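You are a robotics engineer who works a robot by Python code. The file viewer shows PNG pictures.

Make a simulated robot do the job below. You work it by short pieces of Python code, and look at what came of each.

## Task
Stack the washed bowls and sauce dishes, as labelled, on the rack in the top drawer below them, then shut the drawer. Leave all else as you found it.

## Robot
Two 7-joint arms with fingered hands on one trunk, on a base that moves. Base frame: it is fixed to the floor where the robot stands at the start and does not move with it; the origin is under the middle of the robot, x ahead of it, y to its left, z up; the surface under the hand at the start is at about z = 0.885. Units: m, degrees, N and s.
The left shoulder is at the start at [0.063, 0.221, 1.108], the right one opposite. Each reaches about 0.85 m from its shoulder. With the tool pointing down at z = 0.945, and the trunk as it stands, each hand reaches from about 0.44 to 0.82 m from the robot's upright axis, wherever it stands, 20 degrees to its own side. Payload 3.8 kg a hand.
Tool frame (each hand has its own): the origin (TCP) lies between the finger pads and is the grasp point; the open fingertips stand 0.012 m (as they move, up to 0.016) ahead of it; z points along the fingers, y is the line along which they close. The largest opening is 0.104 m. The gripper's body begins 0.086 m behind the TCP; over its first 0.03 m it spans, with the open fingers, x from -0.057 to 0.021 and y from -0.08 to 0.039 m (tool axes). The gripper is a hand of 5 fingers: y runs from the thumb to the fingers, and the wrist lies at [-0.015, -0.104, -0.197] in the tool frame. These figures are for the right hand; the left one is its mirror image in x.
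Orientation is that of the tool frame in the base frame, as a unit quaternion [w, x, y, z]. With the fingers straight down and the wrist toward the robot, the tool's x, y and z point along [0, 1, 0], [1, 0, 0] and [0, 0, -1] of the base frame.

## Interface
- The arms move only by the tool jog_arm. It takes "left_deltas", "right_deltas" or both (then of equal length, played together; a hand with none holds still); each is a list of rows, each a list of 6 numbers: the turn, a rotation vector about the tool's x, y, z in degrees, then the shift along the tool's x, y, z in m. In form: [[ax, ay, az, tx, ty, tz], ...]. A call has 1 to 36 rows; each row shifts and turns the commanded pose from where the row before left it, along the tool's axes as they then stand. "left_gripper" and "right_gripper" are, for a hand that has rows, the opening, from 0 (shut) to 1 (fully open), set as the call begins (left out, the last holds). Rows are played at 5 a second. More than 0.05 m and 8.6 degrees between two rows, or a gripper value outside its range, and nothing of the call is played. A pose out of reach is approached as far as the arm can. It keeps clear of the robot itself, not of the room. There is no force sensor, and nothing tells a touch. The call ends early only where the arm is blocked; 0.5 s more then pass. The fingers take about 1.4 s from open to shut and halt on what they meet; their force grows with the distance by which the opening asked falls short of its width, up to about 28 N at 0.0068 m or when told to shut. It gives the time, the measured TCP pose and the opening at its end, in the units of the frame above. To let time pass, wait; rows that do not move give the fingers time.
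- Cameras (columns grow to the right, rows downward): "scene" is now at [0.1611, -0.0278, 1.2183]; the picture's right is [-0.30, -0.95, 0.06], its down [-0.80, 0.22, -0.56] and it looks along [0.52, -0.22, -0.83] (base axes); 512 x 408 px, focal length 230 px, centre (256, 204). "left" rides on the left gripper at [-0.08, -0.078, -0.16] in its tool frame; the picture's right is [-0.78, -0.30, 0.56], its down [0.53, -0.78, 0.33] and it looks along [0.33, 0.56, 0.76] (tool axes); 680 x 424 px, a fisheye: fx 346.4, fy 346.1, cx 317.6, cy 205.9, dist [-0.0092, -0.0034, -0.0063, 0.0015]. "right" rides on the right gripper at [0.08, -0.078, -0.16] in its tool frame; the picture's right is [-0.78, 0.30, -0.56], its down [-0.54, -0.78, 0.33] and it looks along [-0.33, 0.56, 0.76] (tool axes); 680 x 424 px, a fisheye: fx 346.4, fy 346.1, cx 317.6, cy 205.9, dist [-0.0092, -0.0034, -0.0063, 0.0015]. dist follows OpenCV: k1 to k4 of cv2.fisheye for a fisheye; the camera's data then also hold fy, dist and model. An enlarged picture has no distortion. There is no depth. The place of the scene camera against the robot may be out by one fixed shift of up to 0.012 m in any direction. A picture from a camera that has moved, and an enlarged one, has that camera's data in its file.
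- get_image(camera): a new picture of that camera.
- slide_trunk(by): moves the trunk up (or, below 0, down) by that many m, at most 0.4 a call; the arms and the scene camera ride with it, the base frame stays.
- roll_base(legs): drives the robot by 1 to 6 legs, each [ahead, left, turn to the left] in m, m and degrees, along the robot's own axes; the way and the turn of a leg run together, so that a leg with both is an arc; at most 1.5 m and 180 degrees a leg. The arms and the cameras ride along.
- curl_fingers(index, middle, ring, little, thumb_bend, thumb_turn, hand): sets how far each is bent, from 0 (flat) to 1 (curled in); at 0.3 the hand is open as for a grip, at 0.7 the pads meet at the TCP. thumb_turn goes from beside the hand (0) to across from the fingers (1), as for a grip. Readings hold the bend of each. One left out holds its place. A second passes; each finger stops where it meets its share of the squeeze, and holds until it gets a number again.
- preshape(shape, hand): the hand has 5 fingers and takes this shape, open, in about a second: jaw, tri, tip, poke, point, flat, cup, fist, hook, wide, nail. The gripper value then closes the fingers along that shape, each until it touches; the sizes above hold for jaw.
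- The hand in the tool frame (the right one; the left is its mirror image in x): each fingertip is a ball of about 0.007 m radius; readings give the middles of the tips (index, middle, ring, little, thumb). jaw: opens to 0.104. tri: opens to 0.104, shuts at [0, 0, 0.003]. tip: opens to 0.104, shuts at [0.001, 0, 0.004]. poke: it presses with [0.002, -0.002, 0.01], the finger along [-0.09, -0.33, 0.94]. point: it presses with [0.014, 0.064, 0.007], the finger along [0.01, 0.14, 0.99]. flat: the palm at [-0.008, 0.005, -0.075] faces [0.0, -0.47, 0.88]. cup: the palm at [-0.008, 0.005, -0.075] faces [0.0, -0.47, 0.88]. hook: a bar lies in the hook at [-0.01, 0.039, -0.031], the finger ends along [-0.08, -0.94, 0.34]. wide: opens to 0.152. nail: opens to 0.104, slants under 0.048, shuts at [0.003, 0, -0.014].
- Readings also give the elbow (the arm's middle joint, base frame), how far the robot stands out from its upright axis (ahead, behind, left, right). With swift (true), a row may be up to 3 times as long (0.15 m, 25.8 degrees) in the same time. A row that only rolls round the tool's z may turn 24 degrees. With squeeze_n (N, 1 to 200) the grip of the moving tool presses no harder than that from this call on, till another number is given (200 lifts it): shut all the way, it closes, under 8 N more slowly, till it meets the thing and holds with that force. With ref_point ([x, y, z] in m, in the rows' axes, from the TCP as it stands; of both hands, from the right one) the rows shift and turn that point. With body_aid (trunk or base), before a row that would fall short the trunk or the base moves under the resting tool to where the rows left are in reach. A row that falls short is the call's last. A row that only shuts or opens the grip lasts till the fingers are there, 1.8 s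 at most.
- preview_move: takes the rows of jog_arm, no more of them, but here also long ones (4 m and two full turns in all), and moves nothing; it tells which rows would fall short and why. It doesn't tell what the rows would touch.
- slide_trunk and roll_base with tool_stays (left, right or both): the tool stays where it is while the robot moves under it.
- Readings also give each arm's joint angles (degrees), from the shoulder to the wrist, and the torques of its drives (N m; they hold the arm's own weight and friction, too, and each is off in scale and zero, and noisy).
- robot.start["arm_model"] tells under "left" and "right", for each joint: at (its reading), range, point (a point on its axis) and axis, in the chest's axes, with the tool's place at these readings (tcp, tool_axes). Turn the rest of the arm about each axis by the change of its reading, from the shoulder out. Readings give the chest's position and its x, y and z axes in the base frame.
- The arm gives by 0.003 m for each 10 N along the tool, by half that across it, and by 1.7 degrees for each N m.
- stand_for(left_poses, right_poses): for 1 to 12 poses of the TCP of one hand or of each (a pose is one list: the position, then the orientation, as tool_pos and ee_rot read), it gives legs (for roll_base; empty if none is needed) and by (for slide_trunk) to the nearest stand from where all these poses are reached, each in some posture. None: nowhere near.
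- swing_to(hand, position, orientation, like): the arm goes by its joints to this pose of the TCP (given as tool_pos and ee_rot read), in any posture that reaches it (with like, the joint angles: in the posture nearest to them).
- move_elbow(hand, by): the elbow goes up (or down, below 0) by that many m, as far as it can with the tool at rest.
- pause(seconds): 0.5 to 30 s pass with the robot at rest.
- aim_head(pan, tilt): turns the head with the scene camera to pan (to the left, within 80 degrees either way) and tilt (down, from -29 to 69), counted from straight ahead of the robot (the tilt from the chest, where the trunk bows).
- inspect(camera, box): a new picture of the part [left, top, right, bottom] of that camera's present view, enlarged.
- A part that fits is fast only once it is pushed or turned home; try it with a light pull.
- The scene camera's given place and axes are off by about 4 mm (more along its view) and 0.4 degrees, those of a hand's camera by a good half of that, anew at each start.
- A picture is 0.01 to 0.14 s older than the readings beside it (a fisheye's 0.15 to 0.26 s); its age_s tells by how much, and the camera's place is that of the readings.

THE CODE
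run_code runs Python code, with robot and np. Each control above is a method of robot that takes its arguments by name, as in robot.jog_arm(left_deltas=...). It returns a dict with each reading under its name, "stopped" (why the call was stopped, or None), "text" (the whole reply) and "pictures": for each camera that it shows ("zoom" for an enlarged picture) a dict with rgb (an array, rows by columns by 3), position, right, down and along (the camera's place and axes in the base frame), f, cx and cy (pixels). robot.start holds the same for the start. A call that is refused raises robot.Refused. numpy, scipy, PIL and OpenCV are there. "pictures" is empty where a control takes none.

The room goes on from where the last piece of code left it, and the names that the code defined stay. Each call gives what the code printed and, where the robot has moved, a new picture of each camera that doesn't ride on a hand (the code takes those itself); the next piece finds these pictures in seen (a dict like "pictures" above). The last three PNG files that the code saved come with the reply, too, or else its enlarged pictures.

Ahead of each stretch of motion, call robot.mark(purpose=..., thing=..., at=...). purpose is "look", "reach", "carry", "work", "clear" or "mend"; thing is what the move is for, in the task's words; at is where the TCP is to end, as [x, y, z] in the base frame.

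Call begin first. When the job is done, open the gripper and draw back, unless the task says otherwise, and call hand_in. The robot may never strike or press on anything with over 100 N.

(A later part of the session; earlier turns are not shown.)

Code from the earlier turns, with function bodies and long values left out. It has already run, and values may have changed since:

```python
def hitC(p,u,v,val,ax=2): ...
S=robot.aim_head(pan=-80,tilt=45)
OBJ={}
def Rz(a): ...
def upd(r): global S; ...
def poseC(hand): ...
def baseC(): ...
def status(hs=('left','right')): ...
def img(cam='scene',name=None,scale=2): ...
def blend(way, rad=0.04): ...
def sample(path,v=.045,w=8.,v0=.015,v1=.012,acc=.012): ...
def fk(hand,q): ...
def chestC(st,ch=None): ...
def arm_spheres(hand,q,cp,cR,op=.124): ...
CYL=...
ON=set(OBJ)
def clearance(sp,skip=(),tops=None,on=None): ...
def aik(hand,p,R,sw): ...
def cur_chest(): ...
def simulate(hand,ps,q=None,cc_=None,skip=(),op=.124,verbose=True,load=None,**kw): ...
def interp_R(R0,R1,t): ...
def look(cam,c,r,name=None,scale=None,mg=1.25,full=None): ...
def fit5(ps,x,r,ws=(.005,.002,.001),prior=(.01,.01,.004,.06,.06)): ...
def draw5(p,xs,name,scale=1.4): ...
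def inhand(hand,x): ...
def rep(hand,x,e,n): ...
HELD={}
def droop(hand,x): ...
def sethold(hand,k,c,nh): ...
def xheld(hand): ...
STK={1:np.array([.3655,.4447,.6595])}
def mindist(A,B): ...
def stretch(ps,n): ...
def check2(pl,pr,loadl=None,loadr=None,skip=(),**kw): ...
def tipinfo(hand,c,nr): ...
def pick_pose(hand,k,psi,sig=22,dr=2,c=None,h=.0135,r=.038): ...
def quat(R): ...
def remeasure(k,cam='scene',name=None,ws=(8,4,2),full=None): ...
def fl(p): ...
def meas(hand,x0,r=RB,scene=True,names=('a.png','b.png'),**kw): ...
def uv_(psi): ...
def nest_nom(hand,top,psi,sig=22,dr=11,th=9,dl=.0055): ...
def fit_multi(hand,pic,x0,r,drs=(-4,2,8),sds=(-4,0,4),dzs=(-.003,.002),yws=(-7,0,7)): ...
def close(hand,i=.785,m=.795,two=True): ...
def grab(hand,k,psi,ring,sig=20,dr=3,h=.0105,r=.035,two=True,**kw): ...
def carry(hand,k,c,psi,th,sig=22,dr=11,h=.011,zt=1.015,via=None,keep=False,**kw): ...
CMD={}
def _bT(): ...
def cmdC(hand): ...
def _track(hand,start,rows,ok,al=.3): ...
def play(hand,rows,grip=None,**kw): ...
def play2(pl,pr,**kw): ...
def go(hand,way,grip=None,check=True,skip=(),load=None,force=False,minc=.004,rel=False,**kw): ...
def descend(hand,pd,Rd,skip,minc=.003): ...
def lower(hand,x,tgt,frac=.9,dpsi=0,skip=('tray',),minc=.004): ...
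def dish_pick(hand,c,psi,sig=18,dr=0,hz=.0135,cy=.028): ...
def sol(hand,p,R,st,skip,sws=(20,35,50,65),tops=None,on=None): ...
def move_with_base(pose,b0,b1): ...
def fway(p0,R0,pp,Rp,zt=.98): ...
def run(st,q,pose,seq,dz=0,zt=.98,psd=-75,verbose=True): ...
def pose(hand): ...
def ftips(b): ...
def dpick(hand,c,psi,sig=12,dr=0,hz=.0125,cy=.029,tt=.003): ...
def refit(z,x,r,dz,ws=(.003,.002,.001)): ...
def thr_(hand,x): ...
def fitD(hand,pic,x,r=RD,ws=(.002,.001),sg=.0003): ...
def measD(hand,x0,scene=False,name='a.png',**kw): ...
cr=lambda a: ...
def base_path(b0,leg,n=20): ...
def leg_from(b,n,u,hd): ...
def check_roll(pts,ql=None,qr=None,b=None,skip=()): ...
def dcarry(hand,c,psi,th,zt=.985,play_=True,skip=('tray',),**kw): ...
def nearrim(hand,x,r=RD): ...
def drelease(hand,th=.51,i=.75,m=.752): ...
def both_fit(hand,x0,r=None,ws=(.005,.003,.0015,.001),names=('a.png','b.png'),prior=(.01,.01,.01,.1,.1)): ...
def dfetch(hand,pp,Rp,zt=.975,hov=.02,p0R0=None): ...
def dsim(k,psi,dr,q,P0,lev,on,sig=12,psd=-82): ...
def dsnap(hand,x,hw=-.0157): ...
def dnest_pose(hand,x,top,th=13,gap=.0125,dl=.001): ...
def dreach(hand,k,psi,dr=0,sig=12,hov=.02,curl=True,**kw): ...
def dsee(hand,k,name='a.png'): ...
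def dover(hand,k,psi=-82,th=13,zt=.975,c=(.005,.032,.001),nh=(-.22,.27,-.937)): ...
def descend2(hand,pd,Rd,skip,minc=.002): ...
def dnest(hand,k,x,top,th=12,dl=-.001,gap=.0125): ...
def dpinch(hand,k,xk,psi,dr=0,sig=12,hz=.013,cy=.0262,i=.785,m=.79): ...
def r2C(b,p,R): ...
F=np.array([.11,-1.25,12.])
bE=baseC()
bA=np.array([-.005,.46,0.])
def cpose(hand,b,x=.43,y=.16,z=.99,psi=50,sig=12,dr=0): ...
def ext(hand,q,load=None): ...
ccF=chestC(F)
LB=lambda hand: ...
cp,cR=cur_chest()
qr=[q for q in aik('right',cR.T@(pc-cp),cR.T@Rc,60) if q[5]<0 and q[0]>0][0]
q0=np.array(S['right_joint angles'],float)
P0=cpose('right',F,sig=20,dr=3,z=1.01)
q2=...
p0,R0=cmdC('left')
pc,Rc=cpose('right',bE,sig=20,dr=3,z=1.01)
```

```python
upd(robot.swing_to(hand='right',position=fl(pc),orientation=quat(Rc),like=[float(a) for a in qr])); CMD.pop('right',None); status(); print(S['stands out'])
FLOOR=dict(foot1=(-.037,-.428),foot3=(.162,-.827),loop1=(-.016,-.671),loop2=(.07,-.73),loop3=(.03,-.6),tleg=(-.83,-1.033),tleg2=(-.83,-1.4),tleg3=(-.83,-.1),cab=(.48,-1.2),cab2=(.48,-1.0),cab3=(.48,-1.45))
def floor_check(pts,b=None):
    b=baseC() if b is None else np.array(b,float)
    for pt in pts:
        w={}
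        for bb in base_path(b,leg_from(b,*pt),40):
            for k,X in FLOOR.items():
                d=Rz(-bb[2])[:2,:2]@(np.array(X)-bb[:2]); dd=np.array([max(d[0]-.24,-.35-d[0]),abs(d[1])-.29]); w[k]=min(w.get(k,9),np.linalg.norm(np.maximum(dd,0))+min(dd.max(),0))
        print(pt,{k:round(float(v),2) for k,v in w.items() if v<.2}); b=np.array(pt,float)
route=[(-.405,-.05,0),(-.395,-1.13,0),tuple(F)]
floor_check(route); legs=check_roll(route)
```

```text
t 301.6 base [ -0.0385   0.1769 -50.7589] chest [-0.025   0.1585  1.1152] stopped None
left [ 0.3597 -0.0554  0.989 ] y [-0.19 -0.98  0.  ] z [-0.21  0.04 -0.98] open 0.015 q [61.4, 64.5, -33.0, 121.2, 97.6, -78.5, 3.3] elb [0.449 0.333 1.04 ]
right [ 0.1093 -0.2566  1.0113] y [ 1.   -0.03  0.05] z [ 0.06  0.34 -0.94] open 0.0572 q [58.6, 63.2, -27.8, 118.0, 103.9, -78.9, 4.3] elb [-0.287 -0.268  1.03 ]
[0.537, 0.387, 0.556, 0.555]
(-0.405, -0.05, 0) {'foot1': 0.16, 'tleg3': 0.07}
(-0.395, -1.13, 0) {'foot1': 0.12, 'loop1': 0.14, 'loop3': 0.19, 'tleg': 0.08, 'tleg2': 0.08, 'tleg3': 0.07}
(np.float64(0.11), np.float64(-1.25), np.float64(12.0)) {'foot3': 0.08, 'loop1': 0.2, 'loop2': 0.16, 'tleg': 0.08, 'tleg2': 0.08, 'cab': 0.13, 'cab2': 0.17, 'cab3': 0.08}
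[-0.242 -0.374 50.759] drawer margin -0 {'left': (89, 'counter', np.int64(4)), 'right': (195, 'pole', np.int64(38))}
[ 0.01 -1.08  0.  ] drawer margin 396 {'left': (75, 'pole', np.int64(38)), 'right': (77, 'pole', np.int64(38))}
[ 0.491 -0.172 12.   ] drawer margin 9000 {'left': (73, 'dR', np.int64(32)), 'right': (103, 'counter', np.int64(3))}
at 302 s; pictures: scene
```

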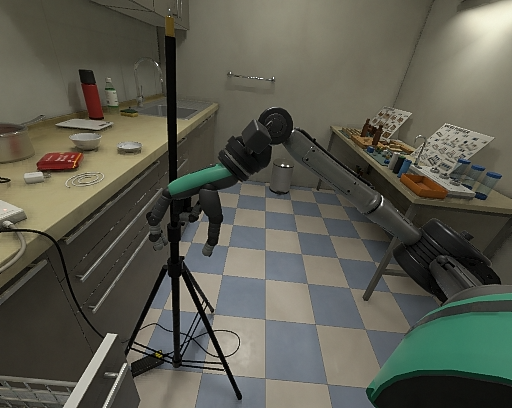

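```python
robot.mark(purpose='reach',thing='sauce dish',at=fl(dpick('left',OBJ['dR'],-35)[0]))
upd(robot.roll_base(legs=legs)); upd(robot.aim_head(pan=8,tilt=40)); status()
full=img('scene','a.png',2)
for k,nm in (('dR','b.png'),('Rb','c.png')):
    xx=remeasure(k,name=nm,full=full,ws=(16,8,4,2))
    if xx is not None: OBJ[k][:2]=xx[:2]
```

```text
t 316.4 base [ 0.0741 -1.2745 11.3411] chest [ 0.0969 -1.2696  1.1167] stopped None
left [ 0.4664 -1.0318  0.9903] y [ 0.78 -0.63  0.  ] z [-0.13 -0.16 -0.98] open 0.015 q [61.4, 64.5, -33.0, 121.2, 97.6, -78.5, 3.3] elb [ 0.165 -0.772  1.038]
right [ 0.5276 -1.3461  1.0098] y [0.5  0.86 0.05] z [-0.27  0.21 -0.94] open 0.0572 q [58.5, 63.3, -27.8, 118.0, 104.0, -78.8, 4.3] elb [ 0.348 -1.703  1.034]
dR scene [ 0.5694 -0.9652] was [ 0.5697 -0.9722] d [-0.4  7. ] e 0.62 [78]
Rb scene [ 0.7248 -0.9233] was [ 0.7172 -0.9195] d [ 7.6 -3.9] e 0.19 [48]
at 316 s; pictures: scene, a.png, b.png, c.png
```

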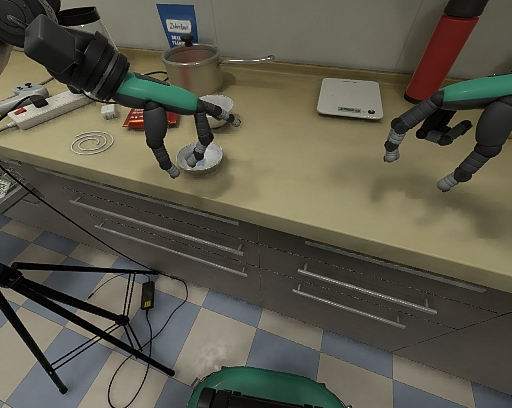

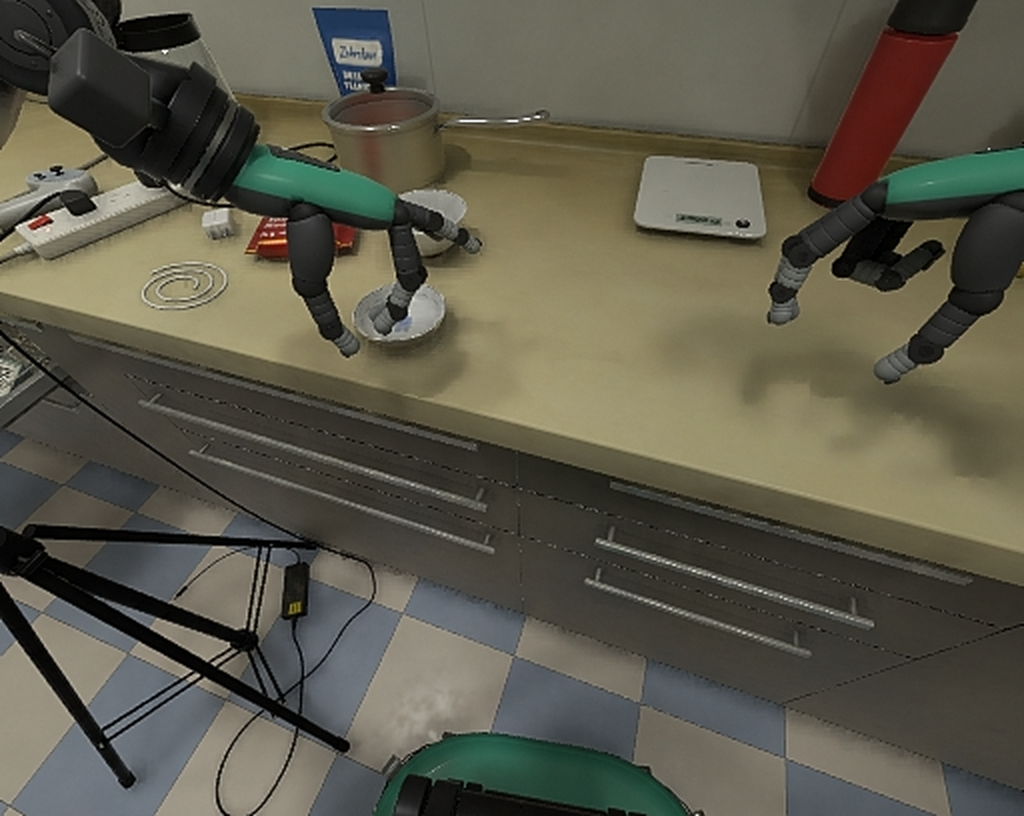

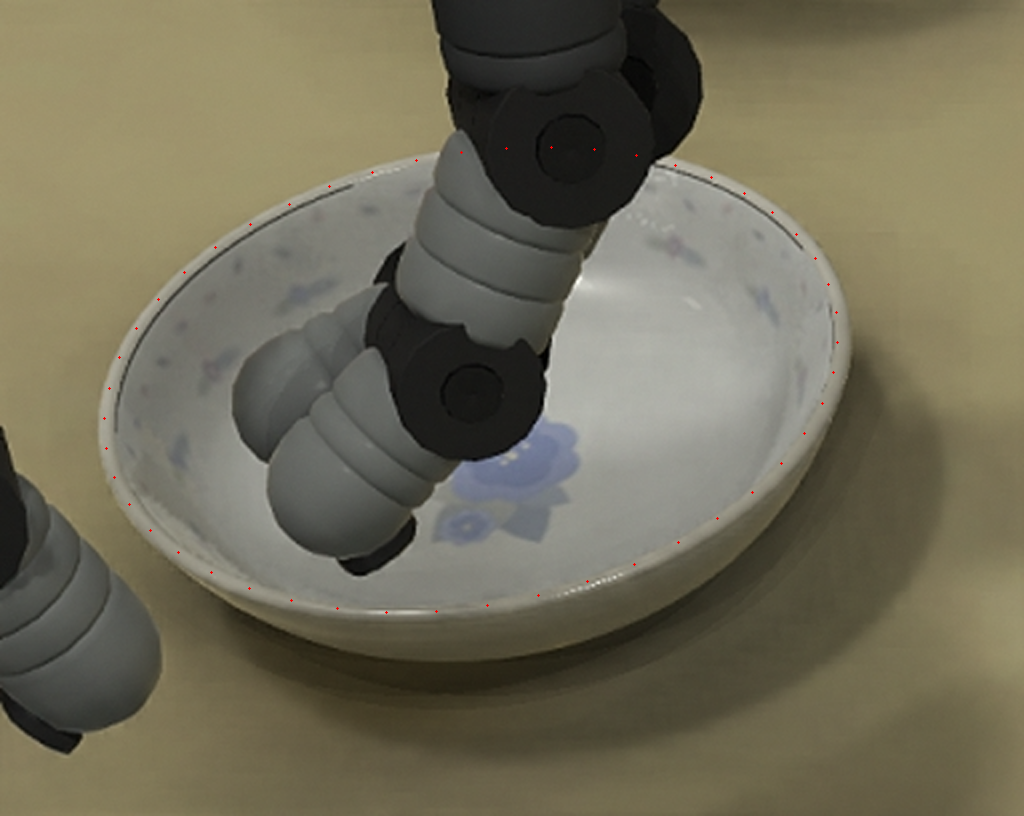

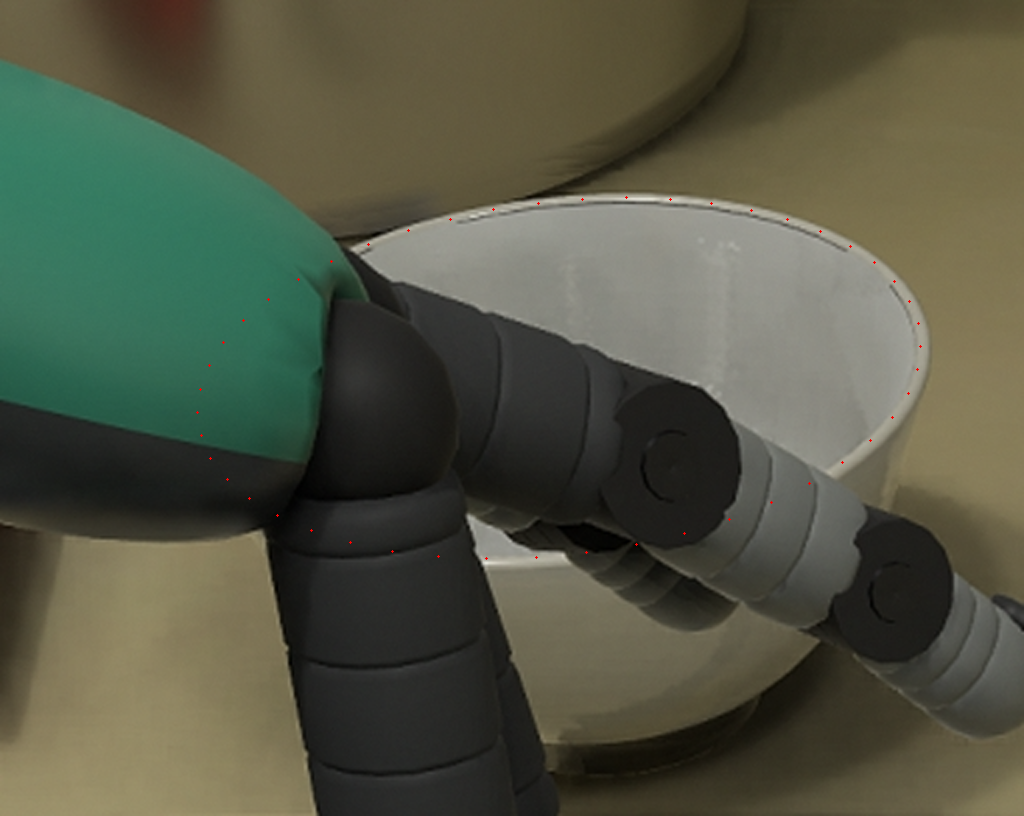

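```python
cp,cR=cur_chest()
for dr in (3,6,9):
    s=''
    for psi in (15,25,35,45):
        pp,Rp=pick_pose('right','Rb',psi,20,dr,h=.0105,r=.035); qs=aik('right',cR.T@(pp-cp),cR.T@Rp,50); s+=' %d:%s'%(psi,round(qs[0][3]) if len(qs) else '-')
    print(dr,s)
OBJ['dR'][3]=.0499
xk=dreach('left','dR',-35,zt=.975); look('scene',OBJ['dR'][:3],.09,name='b.png')
```

```text
3  15:- 25:24 35:- 45:-
6  15:34 25:33 35:24 45:-
9  15:39 25:39 35:33 45:-
  rows 8 clear 22 Rb sph 38 row 7 | load 9000 None None| err 0.1 | lim j4 23 | dq 7 | q [ 59.  59. -37.  99.  93. -75. -14.] elb [ 0.18 -0.78  1.02]
   track left [ 1.8  2.2 -0.3] [-0.25  0.12 -0.25]
t 319.2 base [ 0.0741 -1.2745 11.3411] chest [ 0.0969 -1.2696  1.1167] stopped None
left [ 0.5474 -0.9488  0.9199] y [ 0.82 -0.58  0.  ] z [-0.12 -0.17 -0.98] open 0.014 q [58.5, 58.3, -35.9, 98.8, 92.7, -76.1, -14.2] elb [ 0.187 -0.782  1.014]
[0.77, 0.77, 0.0, 0.01, 0.48, 1.0] [[-5.1, -8.2, -6.1], [9.5, -6.5, -9.4], [0.2, -34.2, 2.7]]
dR seen [ 0.5693 -0.965   0.912 ] d [-0.1  0.2  0. ] tilt [-0.6  0.3] e 0.07 [56] in hand [ 1.1 27.2  7.9]
i h 14.9 r 35.6 | m h 15.3 r 35.7 | r h 25.2 r 79.4 | l h 33.5 r 77.3 | t h 5.3 r 61.4 |
at 319 s; pictures: scene, a.png, b.png
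```

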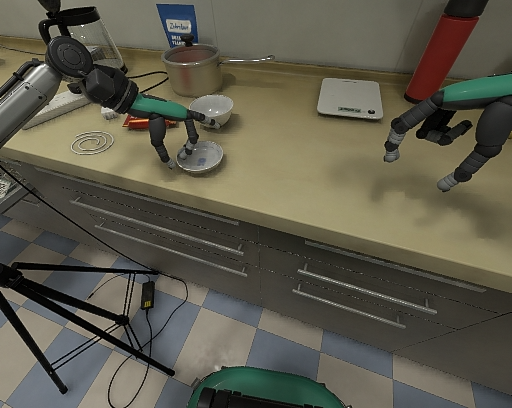

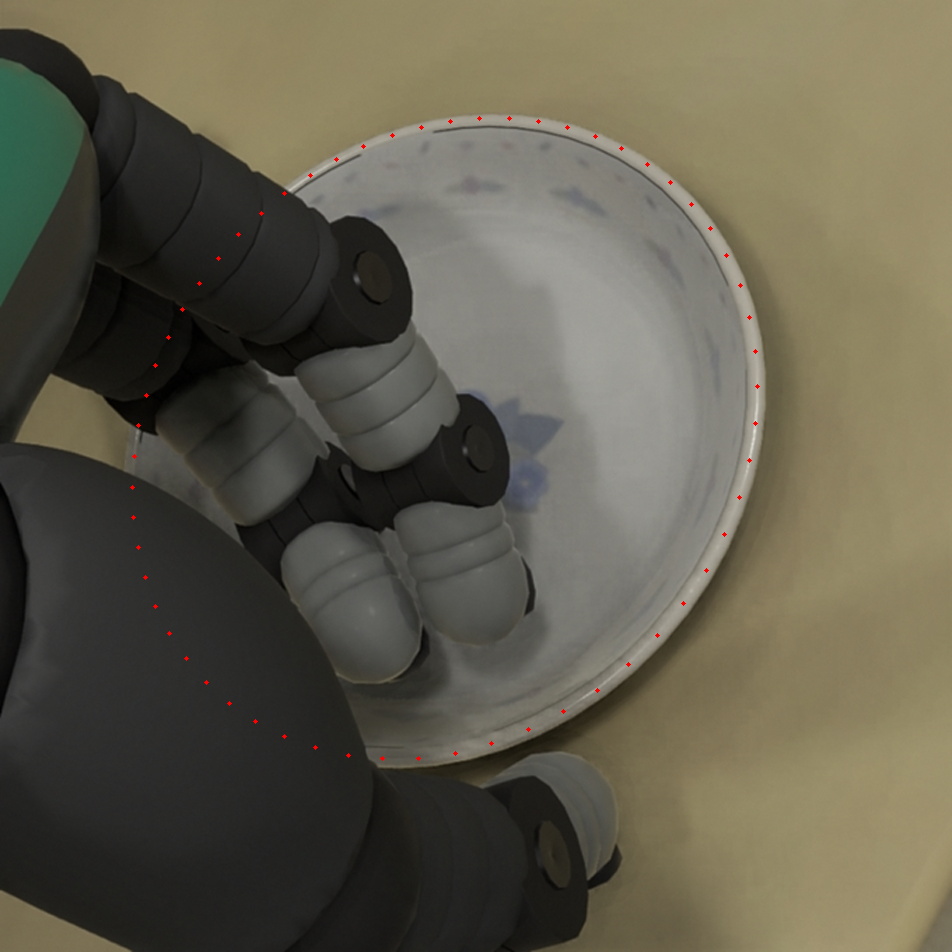

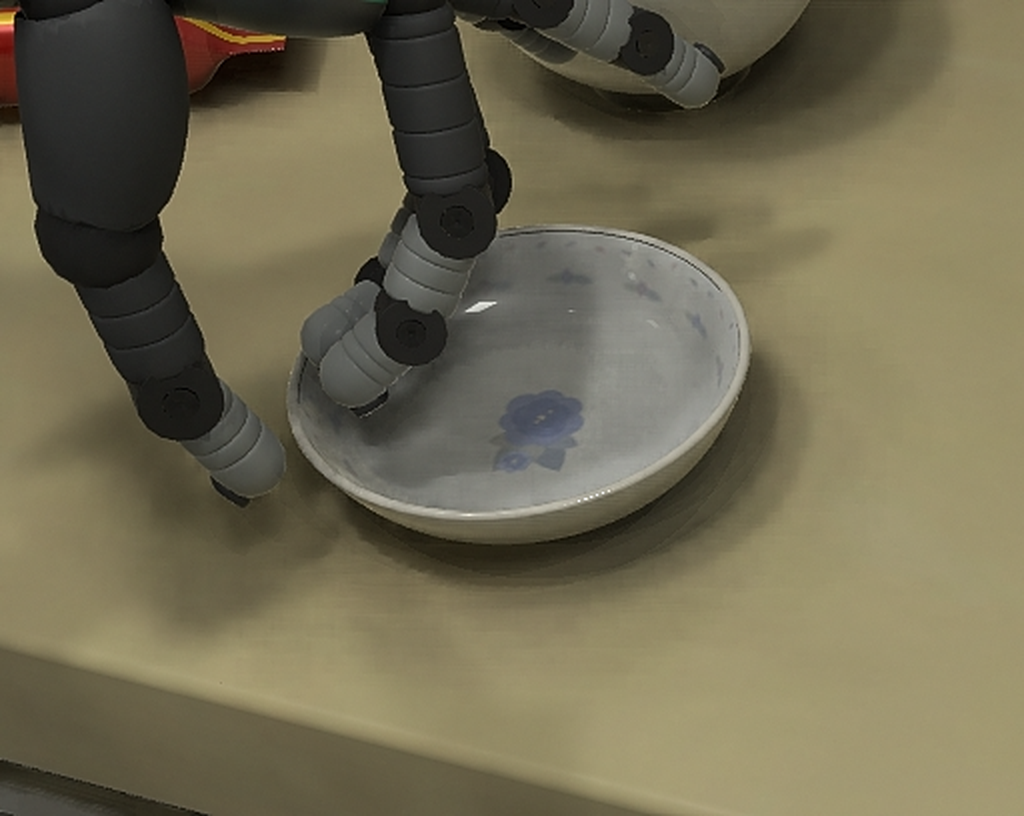

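```python
_track('left',cmdC('left'),[],True,al=.5)
x2,ok=dpinch('left','dR',xk+[-.0005,-.0008,0,0,0],-35,hz=.013,cy=.026)
if ok: y=dsee('left','dR','b.png'); look('scene',OBJ['dR'][:3],.07,name='c.png')
```

```text
rows 3 clear 3 counter sph 28 row 2 | load 9000 None None| err 0.0 | lim j6 39 | dq 1 | q [ 56.  59. -37.  99.  92. -73. -15.] elb [ 0.18 -0.78  1.01]
asked [ 0.5464 -0.9525  0.899 ] is [ 0.5469 -0.9521  0.8992]
dR seen [ 0.5693 -0.9646  0.912 ] d [0.5 1.1 0. ] tilt [-0.5  0.2] e 0.07 [53] in hand [ -0.1  25.6 -13. ]
i h -5.8 r 34.3 | m h -5.5 r 33.2 | r h 4.4 r 79.5 | l h 12.7 r 76.1 | t h -15.4 r 59.8 | 
off [ 0.7 -0.4  0.1]
321.4 [0.77, 0.78, 0.0, 0.01, 0.66, 1.0] [[-5.5, -7.2, -7.4], [10.3, -5.9, -12.8], [1.9, -19.6, 3.9]]
[ 0.5491 -0.9524  0.9005]
dR seen [ 0.5744 -0.9655  0.912 ] d [5.6 0.3 0. ] tilt [0.1 1.5] e 0.10 [50] in hand [  1.5  28.3 -11.9]
i h -4.0 r 36.3 | m h -1.8 r 35.3 | r h 7.9 r 76.3 | l h 15.9 r 72.9 | t h -16.9 r 47.6 |
at 321 s; pictures: scene, a.png, b.png, c.png
```

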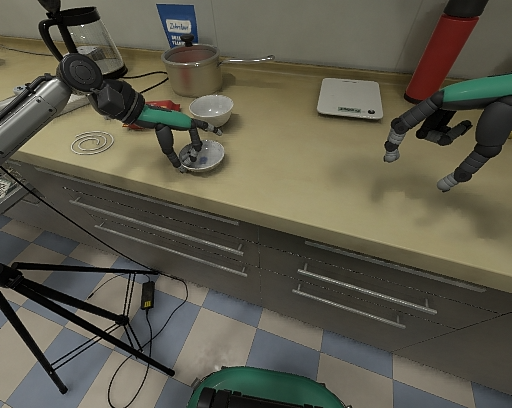

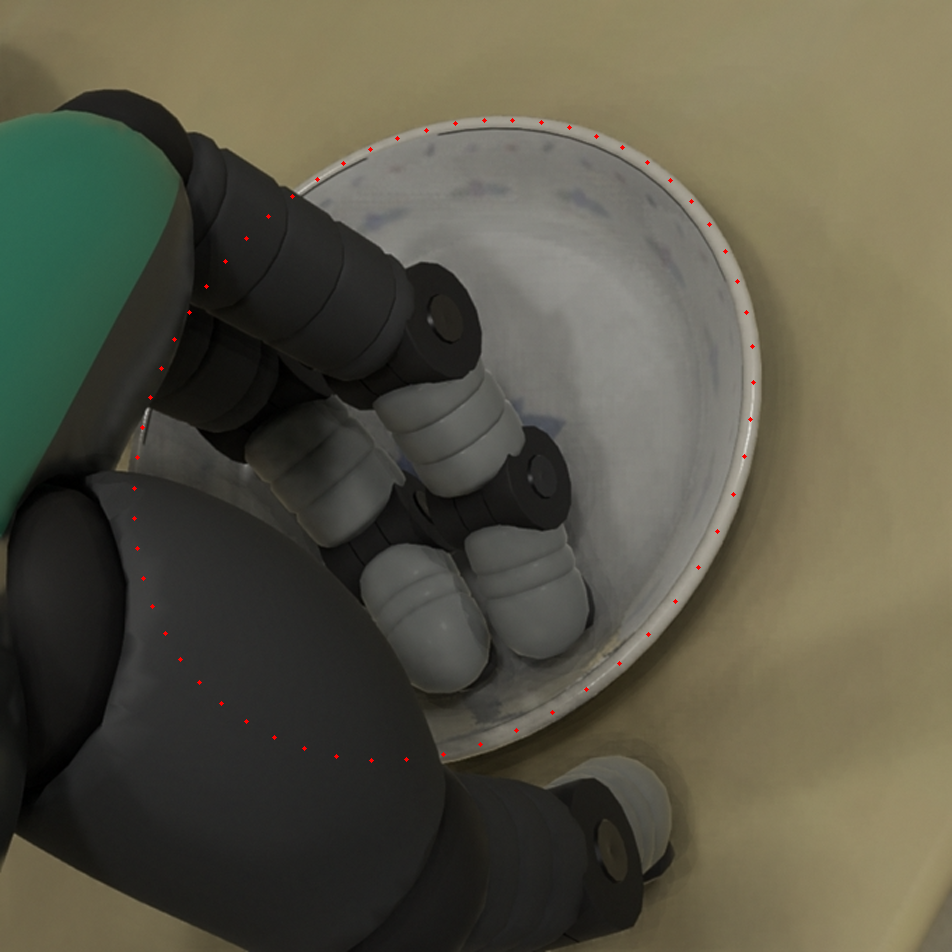

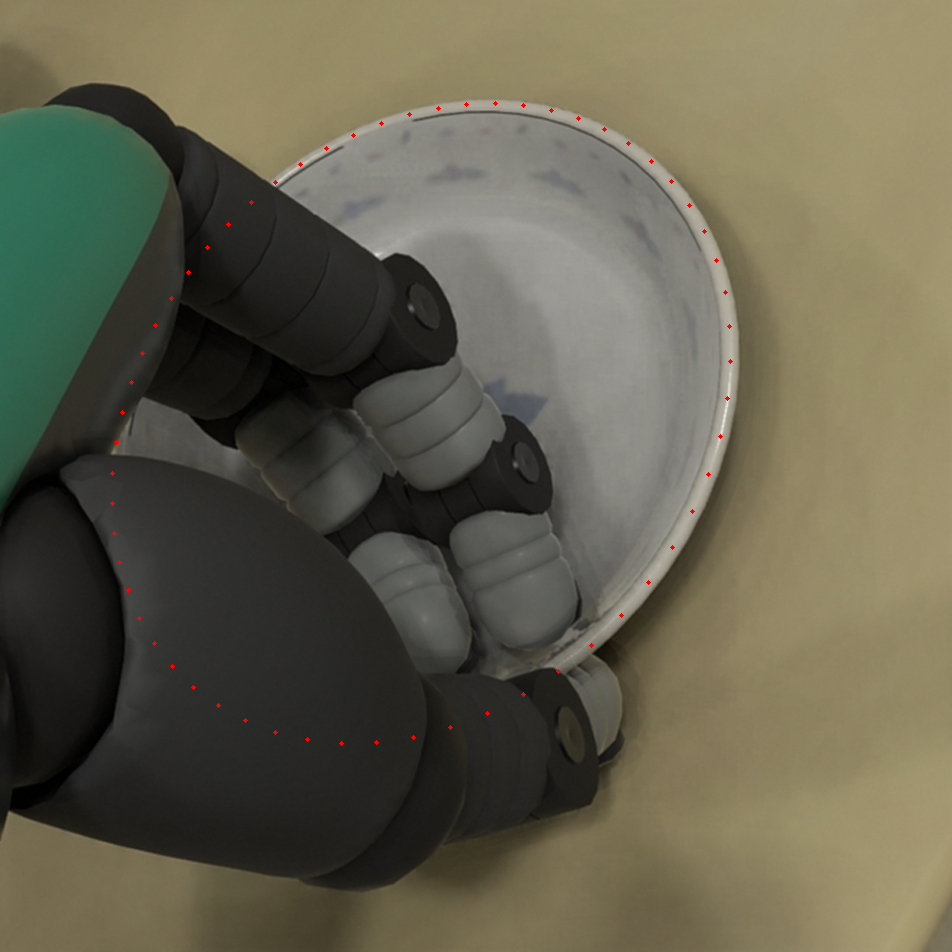

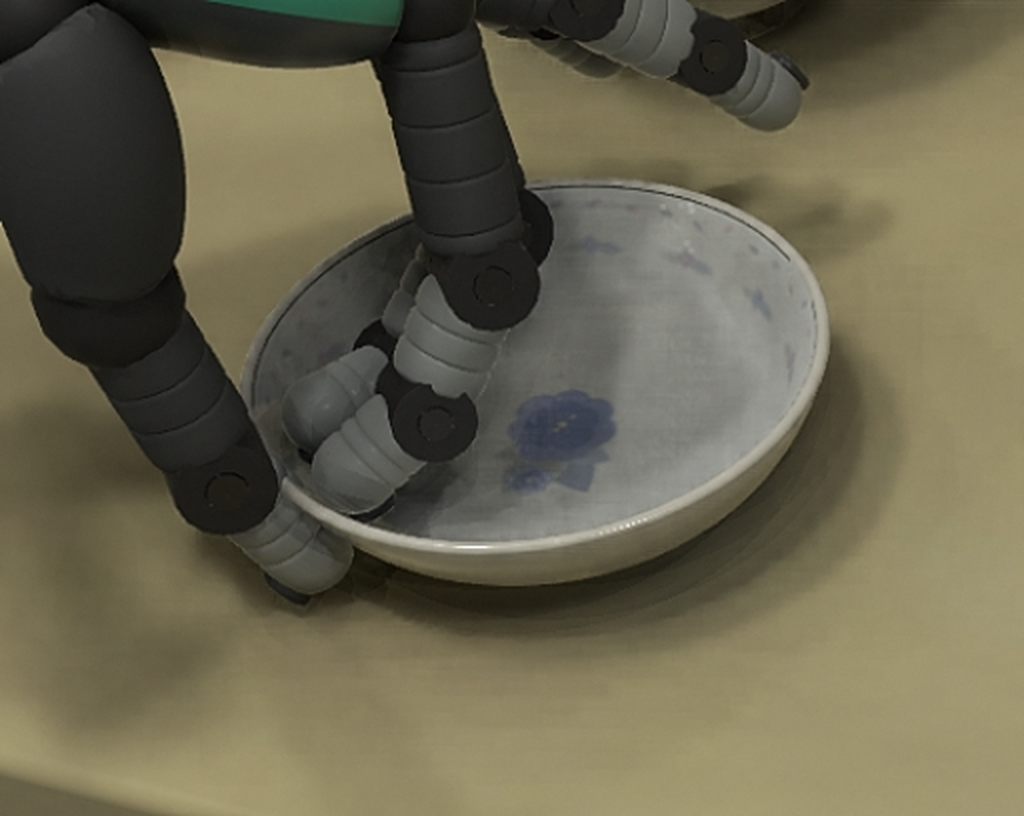

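```python
xx=remeasure('Rb',name='a.png',ws=(16,8,4,2)); OBJ['Rb'][:2]=xx[:2]
full=img('scene','b.png',2)
for nm,(u,v,zz) in dict(handle_end=(273,58,.99),handle_end2=(273,58,1.02),pot=(193,57,.985),scale=(318,112,.905),scale2=(383,118,.905),thermos=(425,100,.885)).items(): print(nm,hitC(full,u,v,zz).round(3))
```

```text
Rb scene [ 0.7241 -0.9234] was [ 0.7248 -0.9233] d [-0.7 -0.1] e 0.48 [87]
handle_end [ 0.927 -1.024  0.99 ]
handle_end2 [ 0.839 -1.049  1.02 ]
pot [ 0.894 -0.789  0.985]
scale [ 0.831 -1.18   0.905]
scale2 [ 0.846 -1.341  0.905]
thermos [ 1.019 -1.463  0.885]
at 321 s; pictures: a.png, b.png
```

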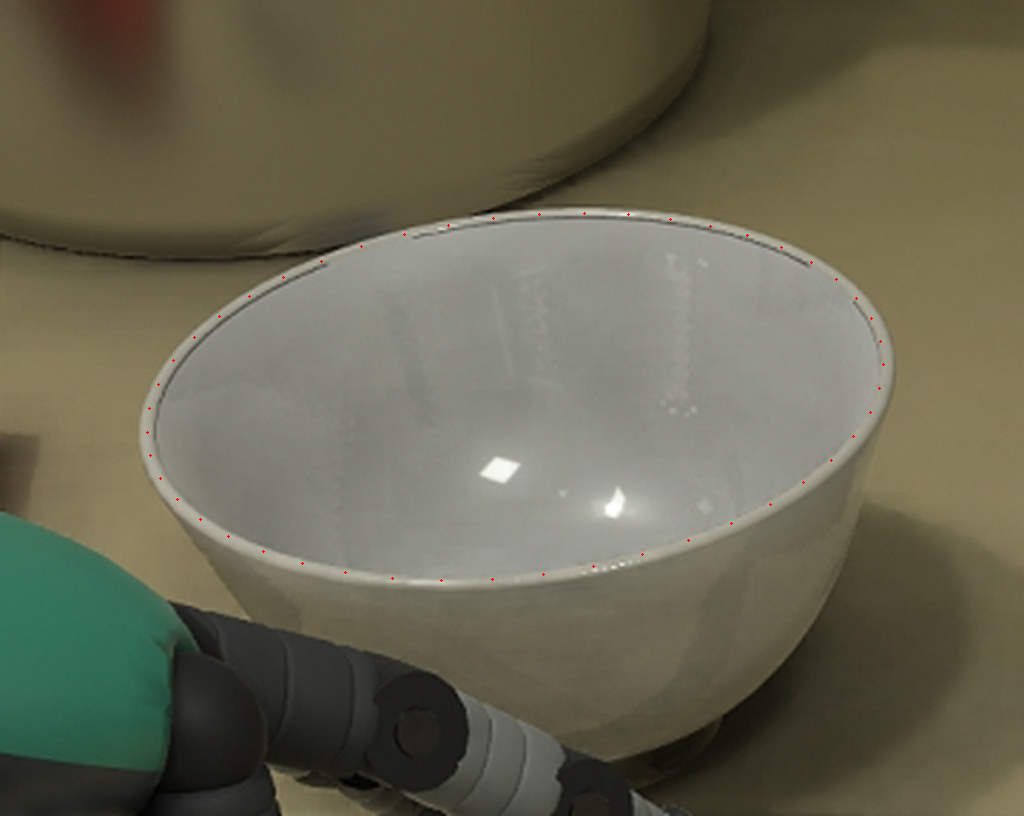

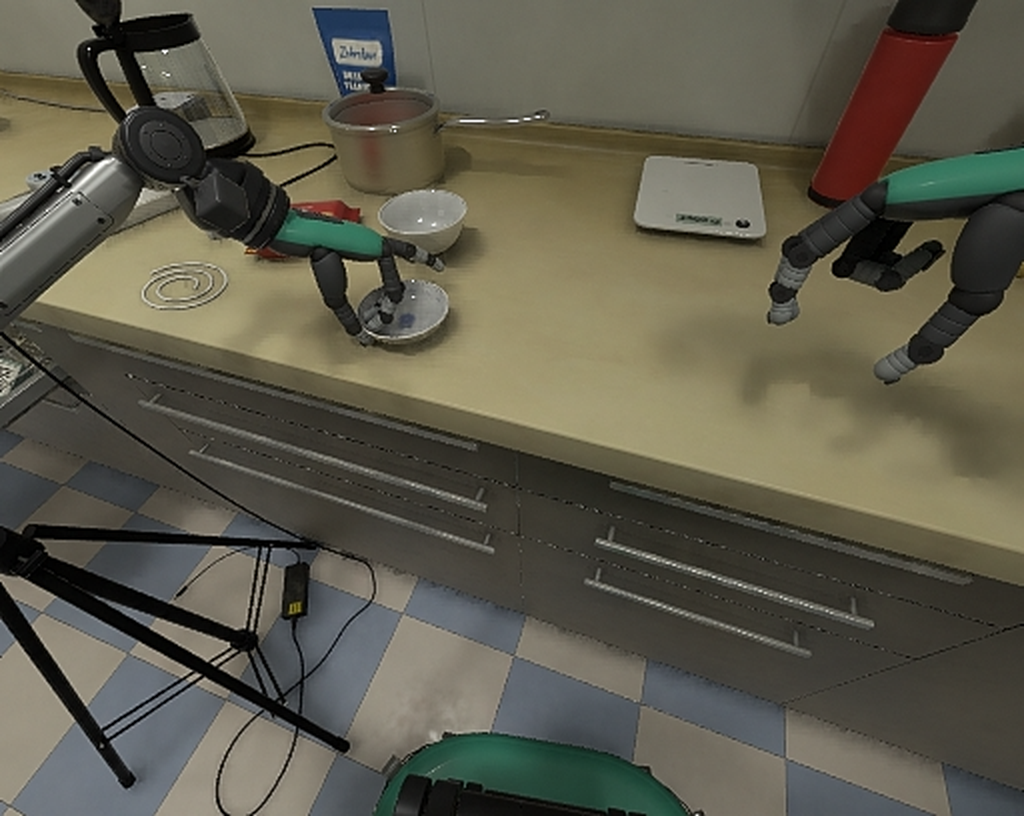

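```python
CYL['pot']=(.89,-.79,.085,1.02); CYL['pothandle']=(.91,-.93,.03,1.01); CYL['pothandle2']=(.92,-1.0,.04,1.02); CYL['scale']=(.92,-1.26,.12,.91); CYL['thermos']=(1.03,-1.47,.05,1.2)
ON.discard('dR'); sethold('left','dR',(.003,.032,-.003),(-.2,.18,-.96)); bF=baseC()
pl0=cmdC('left'); pr0=cmdC('right')
def two(wl,wr,kl={},kr={}):
    a=sample(blend([cmdC('left')]+wl),**kl); b=sample(blend([cmdC('right')]+wr),**kr); n=max(len(a),len(b)); return stretch(a,n),stretch(b,n)
pp,Rp=pick_pose('right','Rb',22,20,6,h=.0105,r=.035)
wr=[(np.r_[pp[:2],1.01],Rp,.03),(pp+[0,0,.03],Rp)]
for (xx_,yy,ps_) in ((.43,.16,50),(.43,.22,50),(.44,.27,50)):
    pc,Rc=cpose('left',bF,xx_,yy,.99,ps_); print(pc)
    pl,pr=two([(np.r_[pl0[0][:2],.975],pl0[1],.03),(pc,Rc)],wr,dict(v=.03,v0=.008,acc=.008),dict(v1=.008))
    print(check2(pl,pr,loadl=None,skip=('Rb',)), ext('left',simulate('left',pl,verbose=False)[0],HELD['left']['load']))
    pf=[(pp,Rp)]*2; ql_=simulate('left',pl,verbose=False)[0]; qr_=simulate('right',pr+[(pp,Rp)],verbose=False)[0]; cp,cR=cur_chest(); print('  at pick',mindist(np.vstack([arm_spheres('left',ql_,cp,cR),np.c_[HELD['left']['load'][:,:3]@Rc.T+pc,HELD['left']['load'][:,3]]]),arm_spheres('right',qr_,cp,cR)))
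```

```text
[ 0.4643 -1.033   0.99  ]
  rows 15 clear 6 counter sph 28 row 0 | load 9000 None None| err 0.1 | lim j4 22 | dq 4 | q [ 60.  64. -32. 122.  97. -79.   4.] elb [ 0.16 -0.77  1.04]
  rows 15 clear 54 counter sph 28 row 14 | load 9000 None None| err 0.1 | lim j2 5 | dq 15 | q [ 92. -17. -62.  35.  47. -55.  46.] elb [ 0.42 -1.32  1.08]
  between 22 row 9
True ahead 0.53 side 0.53 back 0.05 sw 66
  at pick 0.04371369783376226
[ 0.4525 -0.9742  0.99  ]
  rows 15 clear 6 counter sph 28 row 0 | load 9000 None None| err 0.1 | lim j4 25 | dq 3 | q [ 54.  75. -26. 119. 106. -76.  -7.] elb [ 0.12 -0.76  1.06]
  rows 15 clear 54 counter sph 28 row 14 | load 9000 None None| err 0.1 | lim j2 5 | dq 15 | q [ 92. -17. -62.  35.  47. -55.  46.] elb [ 0.42 -1.32  1.08]
  between 32 row 10
True ahead 0.53 side 0.55 back 0.04 sw 72
  at pick 0.06070194493258496
[ 0.4525 -0.9232  0.99  ]
  rows 15 clear 6 counter sph 28 row 0 | load 9000 None None| err 0.1 | lim j4 31 | dq 3 | q [ 50.  80. -24. 113. 112. -77. -17.] elb [ 0.1  -0.75  1.08]
  rows 15 clear 54 counter sph 28 row 14 | load 9000 None None| err 0.1 | lim j2 5 | dq 15 | q [ 92. -17. -62.  35.  47. -55.  46.] elb [ 0.42 -1.32  1.08]
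  between 50 row 10
True ahead 0.54 side 0.56 back 0.03 sw 75
  at pick 0.0684679644596264
at 321 s; pictures: none, as the robot has not moved
```

```python
robot.mark(purpose='carry',thing='sauce dish',at=fl(STK[5]+[-.012,.033,.019]))
p,R=cmdC('left'); go('left',[(p+[0,0,.034],R)],skip=('dR','counter'),v=.012,v1=.006,v0=.008)
print(S['left_bend'],np.round(np.array(S['left_fingertips'])[[0,1,4]]*1000,1).tolist())
x=meas('left',xheld('left'),r=.0498,drs=(-8,0,8),sds=(-6,6))
```

```text
rows 4 clear 21 Rb sph 38 row 0 | load 9000 None None| err 0.0 | lim j6 38 | dq 1 | q [ 60.  58. -36. 100.  93. -77. -12.] elb [ 0.19 -0.78  1.02]
[0.77, 0.79, 0.0, 0.01, 0.67, 1.0] [[-5.4, -5.9, -7.8], [11.0, -8.8, -12.5], [-0.1, -18.2, 5.5]]
droop 9.2 side 12.9 score 37 rim [ 0.5807 -0.9638  0.9294] tilt [-5.2 15.1] in hand [10.4 33.1  1.7] [ 0.019  0.157 -0.987] e 0.05 [43]
i h 2.9 r 43.0 | m h 7.4 r 43.6 | r h 36.2 r 63.0 | l h 45.6 r 55.5 | t h -12.0 r 51.1 | 
  scene droop 10.6 side 13.3 rim [ 0.5899 -0.9526  0.9214] tilt [-4.7 16.4] in hand [26.1 34.3  6.5] [ 0.027  0.18  -0.983] e 0.14 [67]
at 323 s; pictures: scene, a.png, b.png
```

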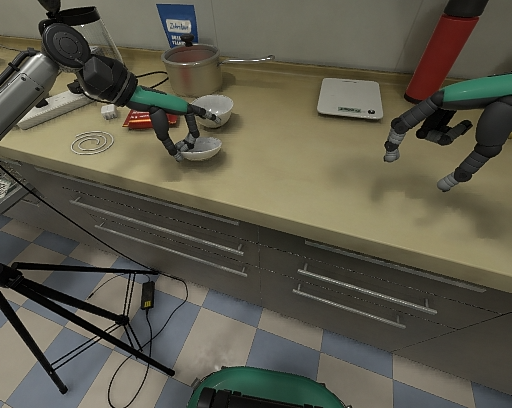

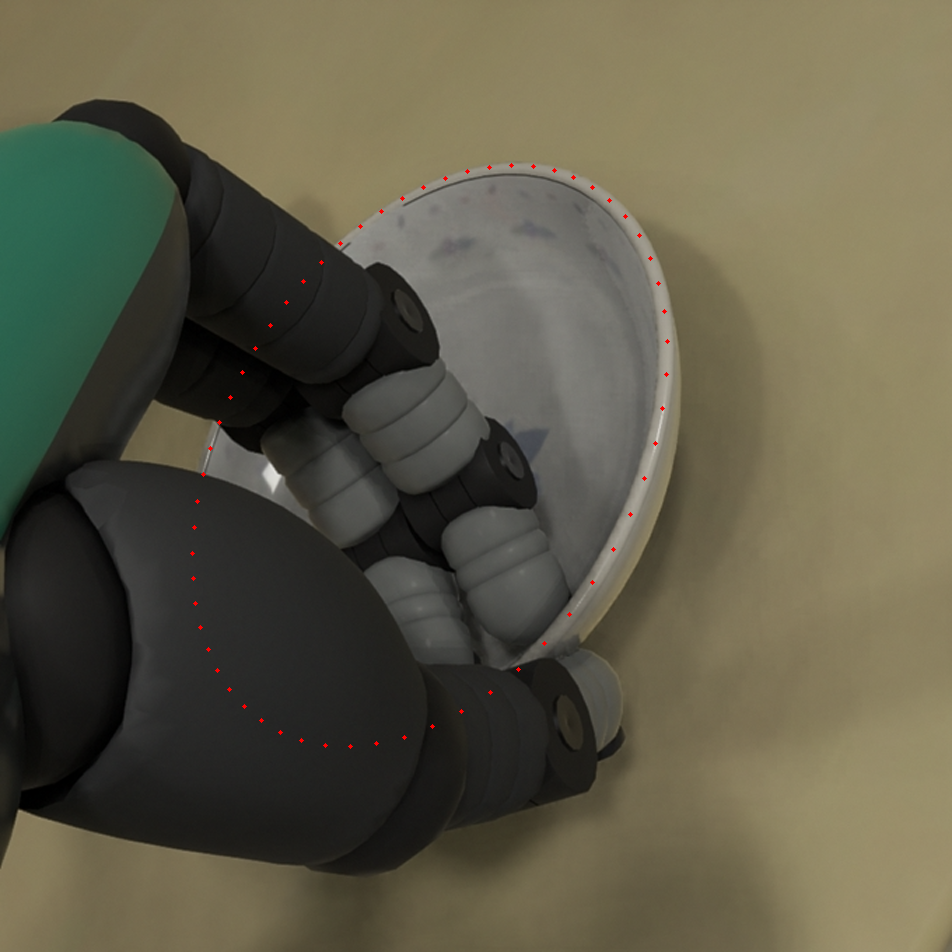

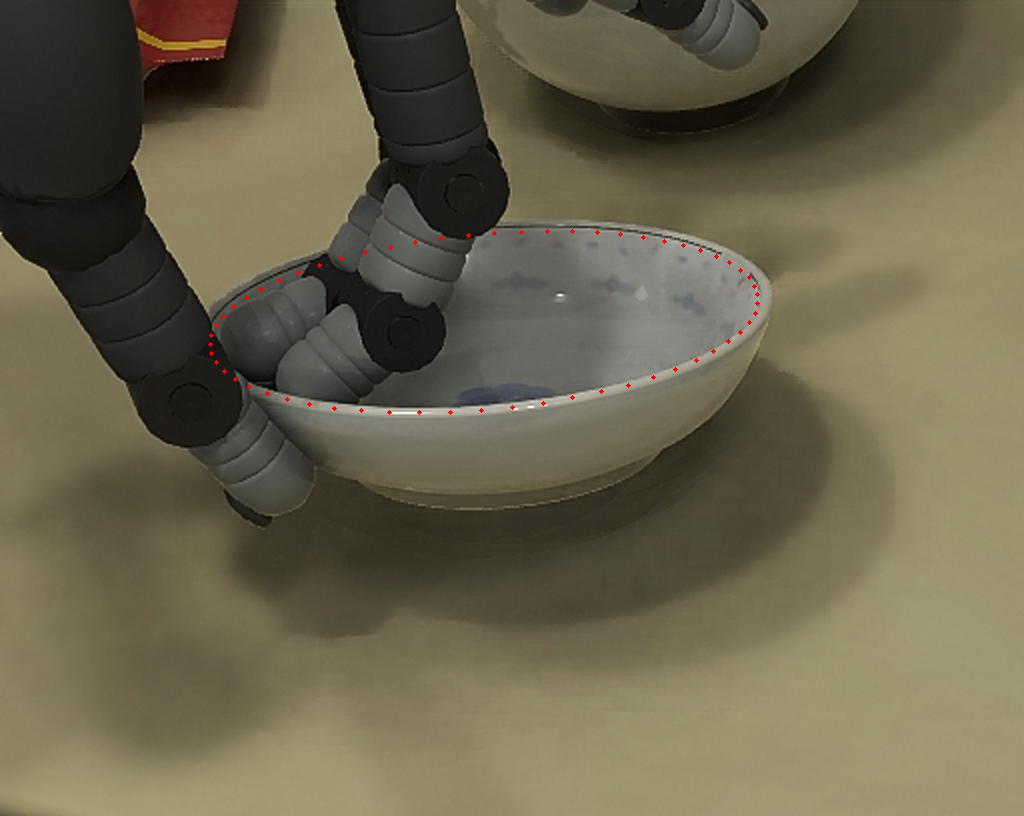

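```python
a=look('left',x[:3],.052,mg=1.45); b_=look('scene',x[:3]-[0,0,.006],.052,mg=1.5)
y2=dsnap('left',x); 
y,e,n=fit5([a,b_],y2,.05,ws=(.003,.0015,.001),prior=(.003,.003,.003,.1,.1)); print(droop('left',y),end=' '); rep('left',y,e,n); tipinfo('left',*inhand('left',y)); draw5(b_,[(y,.05)],'a.png',2)
p,R=poseC('left'); look('scene',p+R@np.array([0,-.008,-.003]),.03,name='b.png',mg=1.1); z=look('right',x[:3],.06,name='c.png',mg=1.3); print(z is None)
```

```text
snap -5.6 [ 0.5775 -0.9633  0.934 ] i h -0.7 r 38.9 | m h 3.8 r 40.2 | r h 32.5 r 67.2 | l h 42.0 r 59.6 | t h -15.7 r 47.2 | 
droop 10.3 side 12.4 rim [ 0.5785 -0.9621  0.9334] tilt [-4.2 15.7] in hand [ 9.6 30.3 -2.2] [ 0.011  0.176 -0.984] e 0.13 [42, 49]
i h -1.0 r 39.6 | m h 3.3 r 40.3 | r h 33.8 r 65.9 | l h 42.7 r 58.0 | t h -16.2 r 47.4 | 
False
at 323 s; pictures: a.png, b.png, c.png
```

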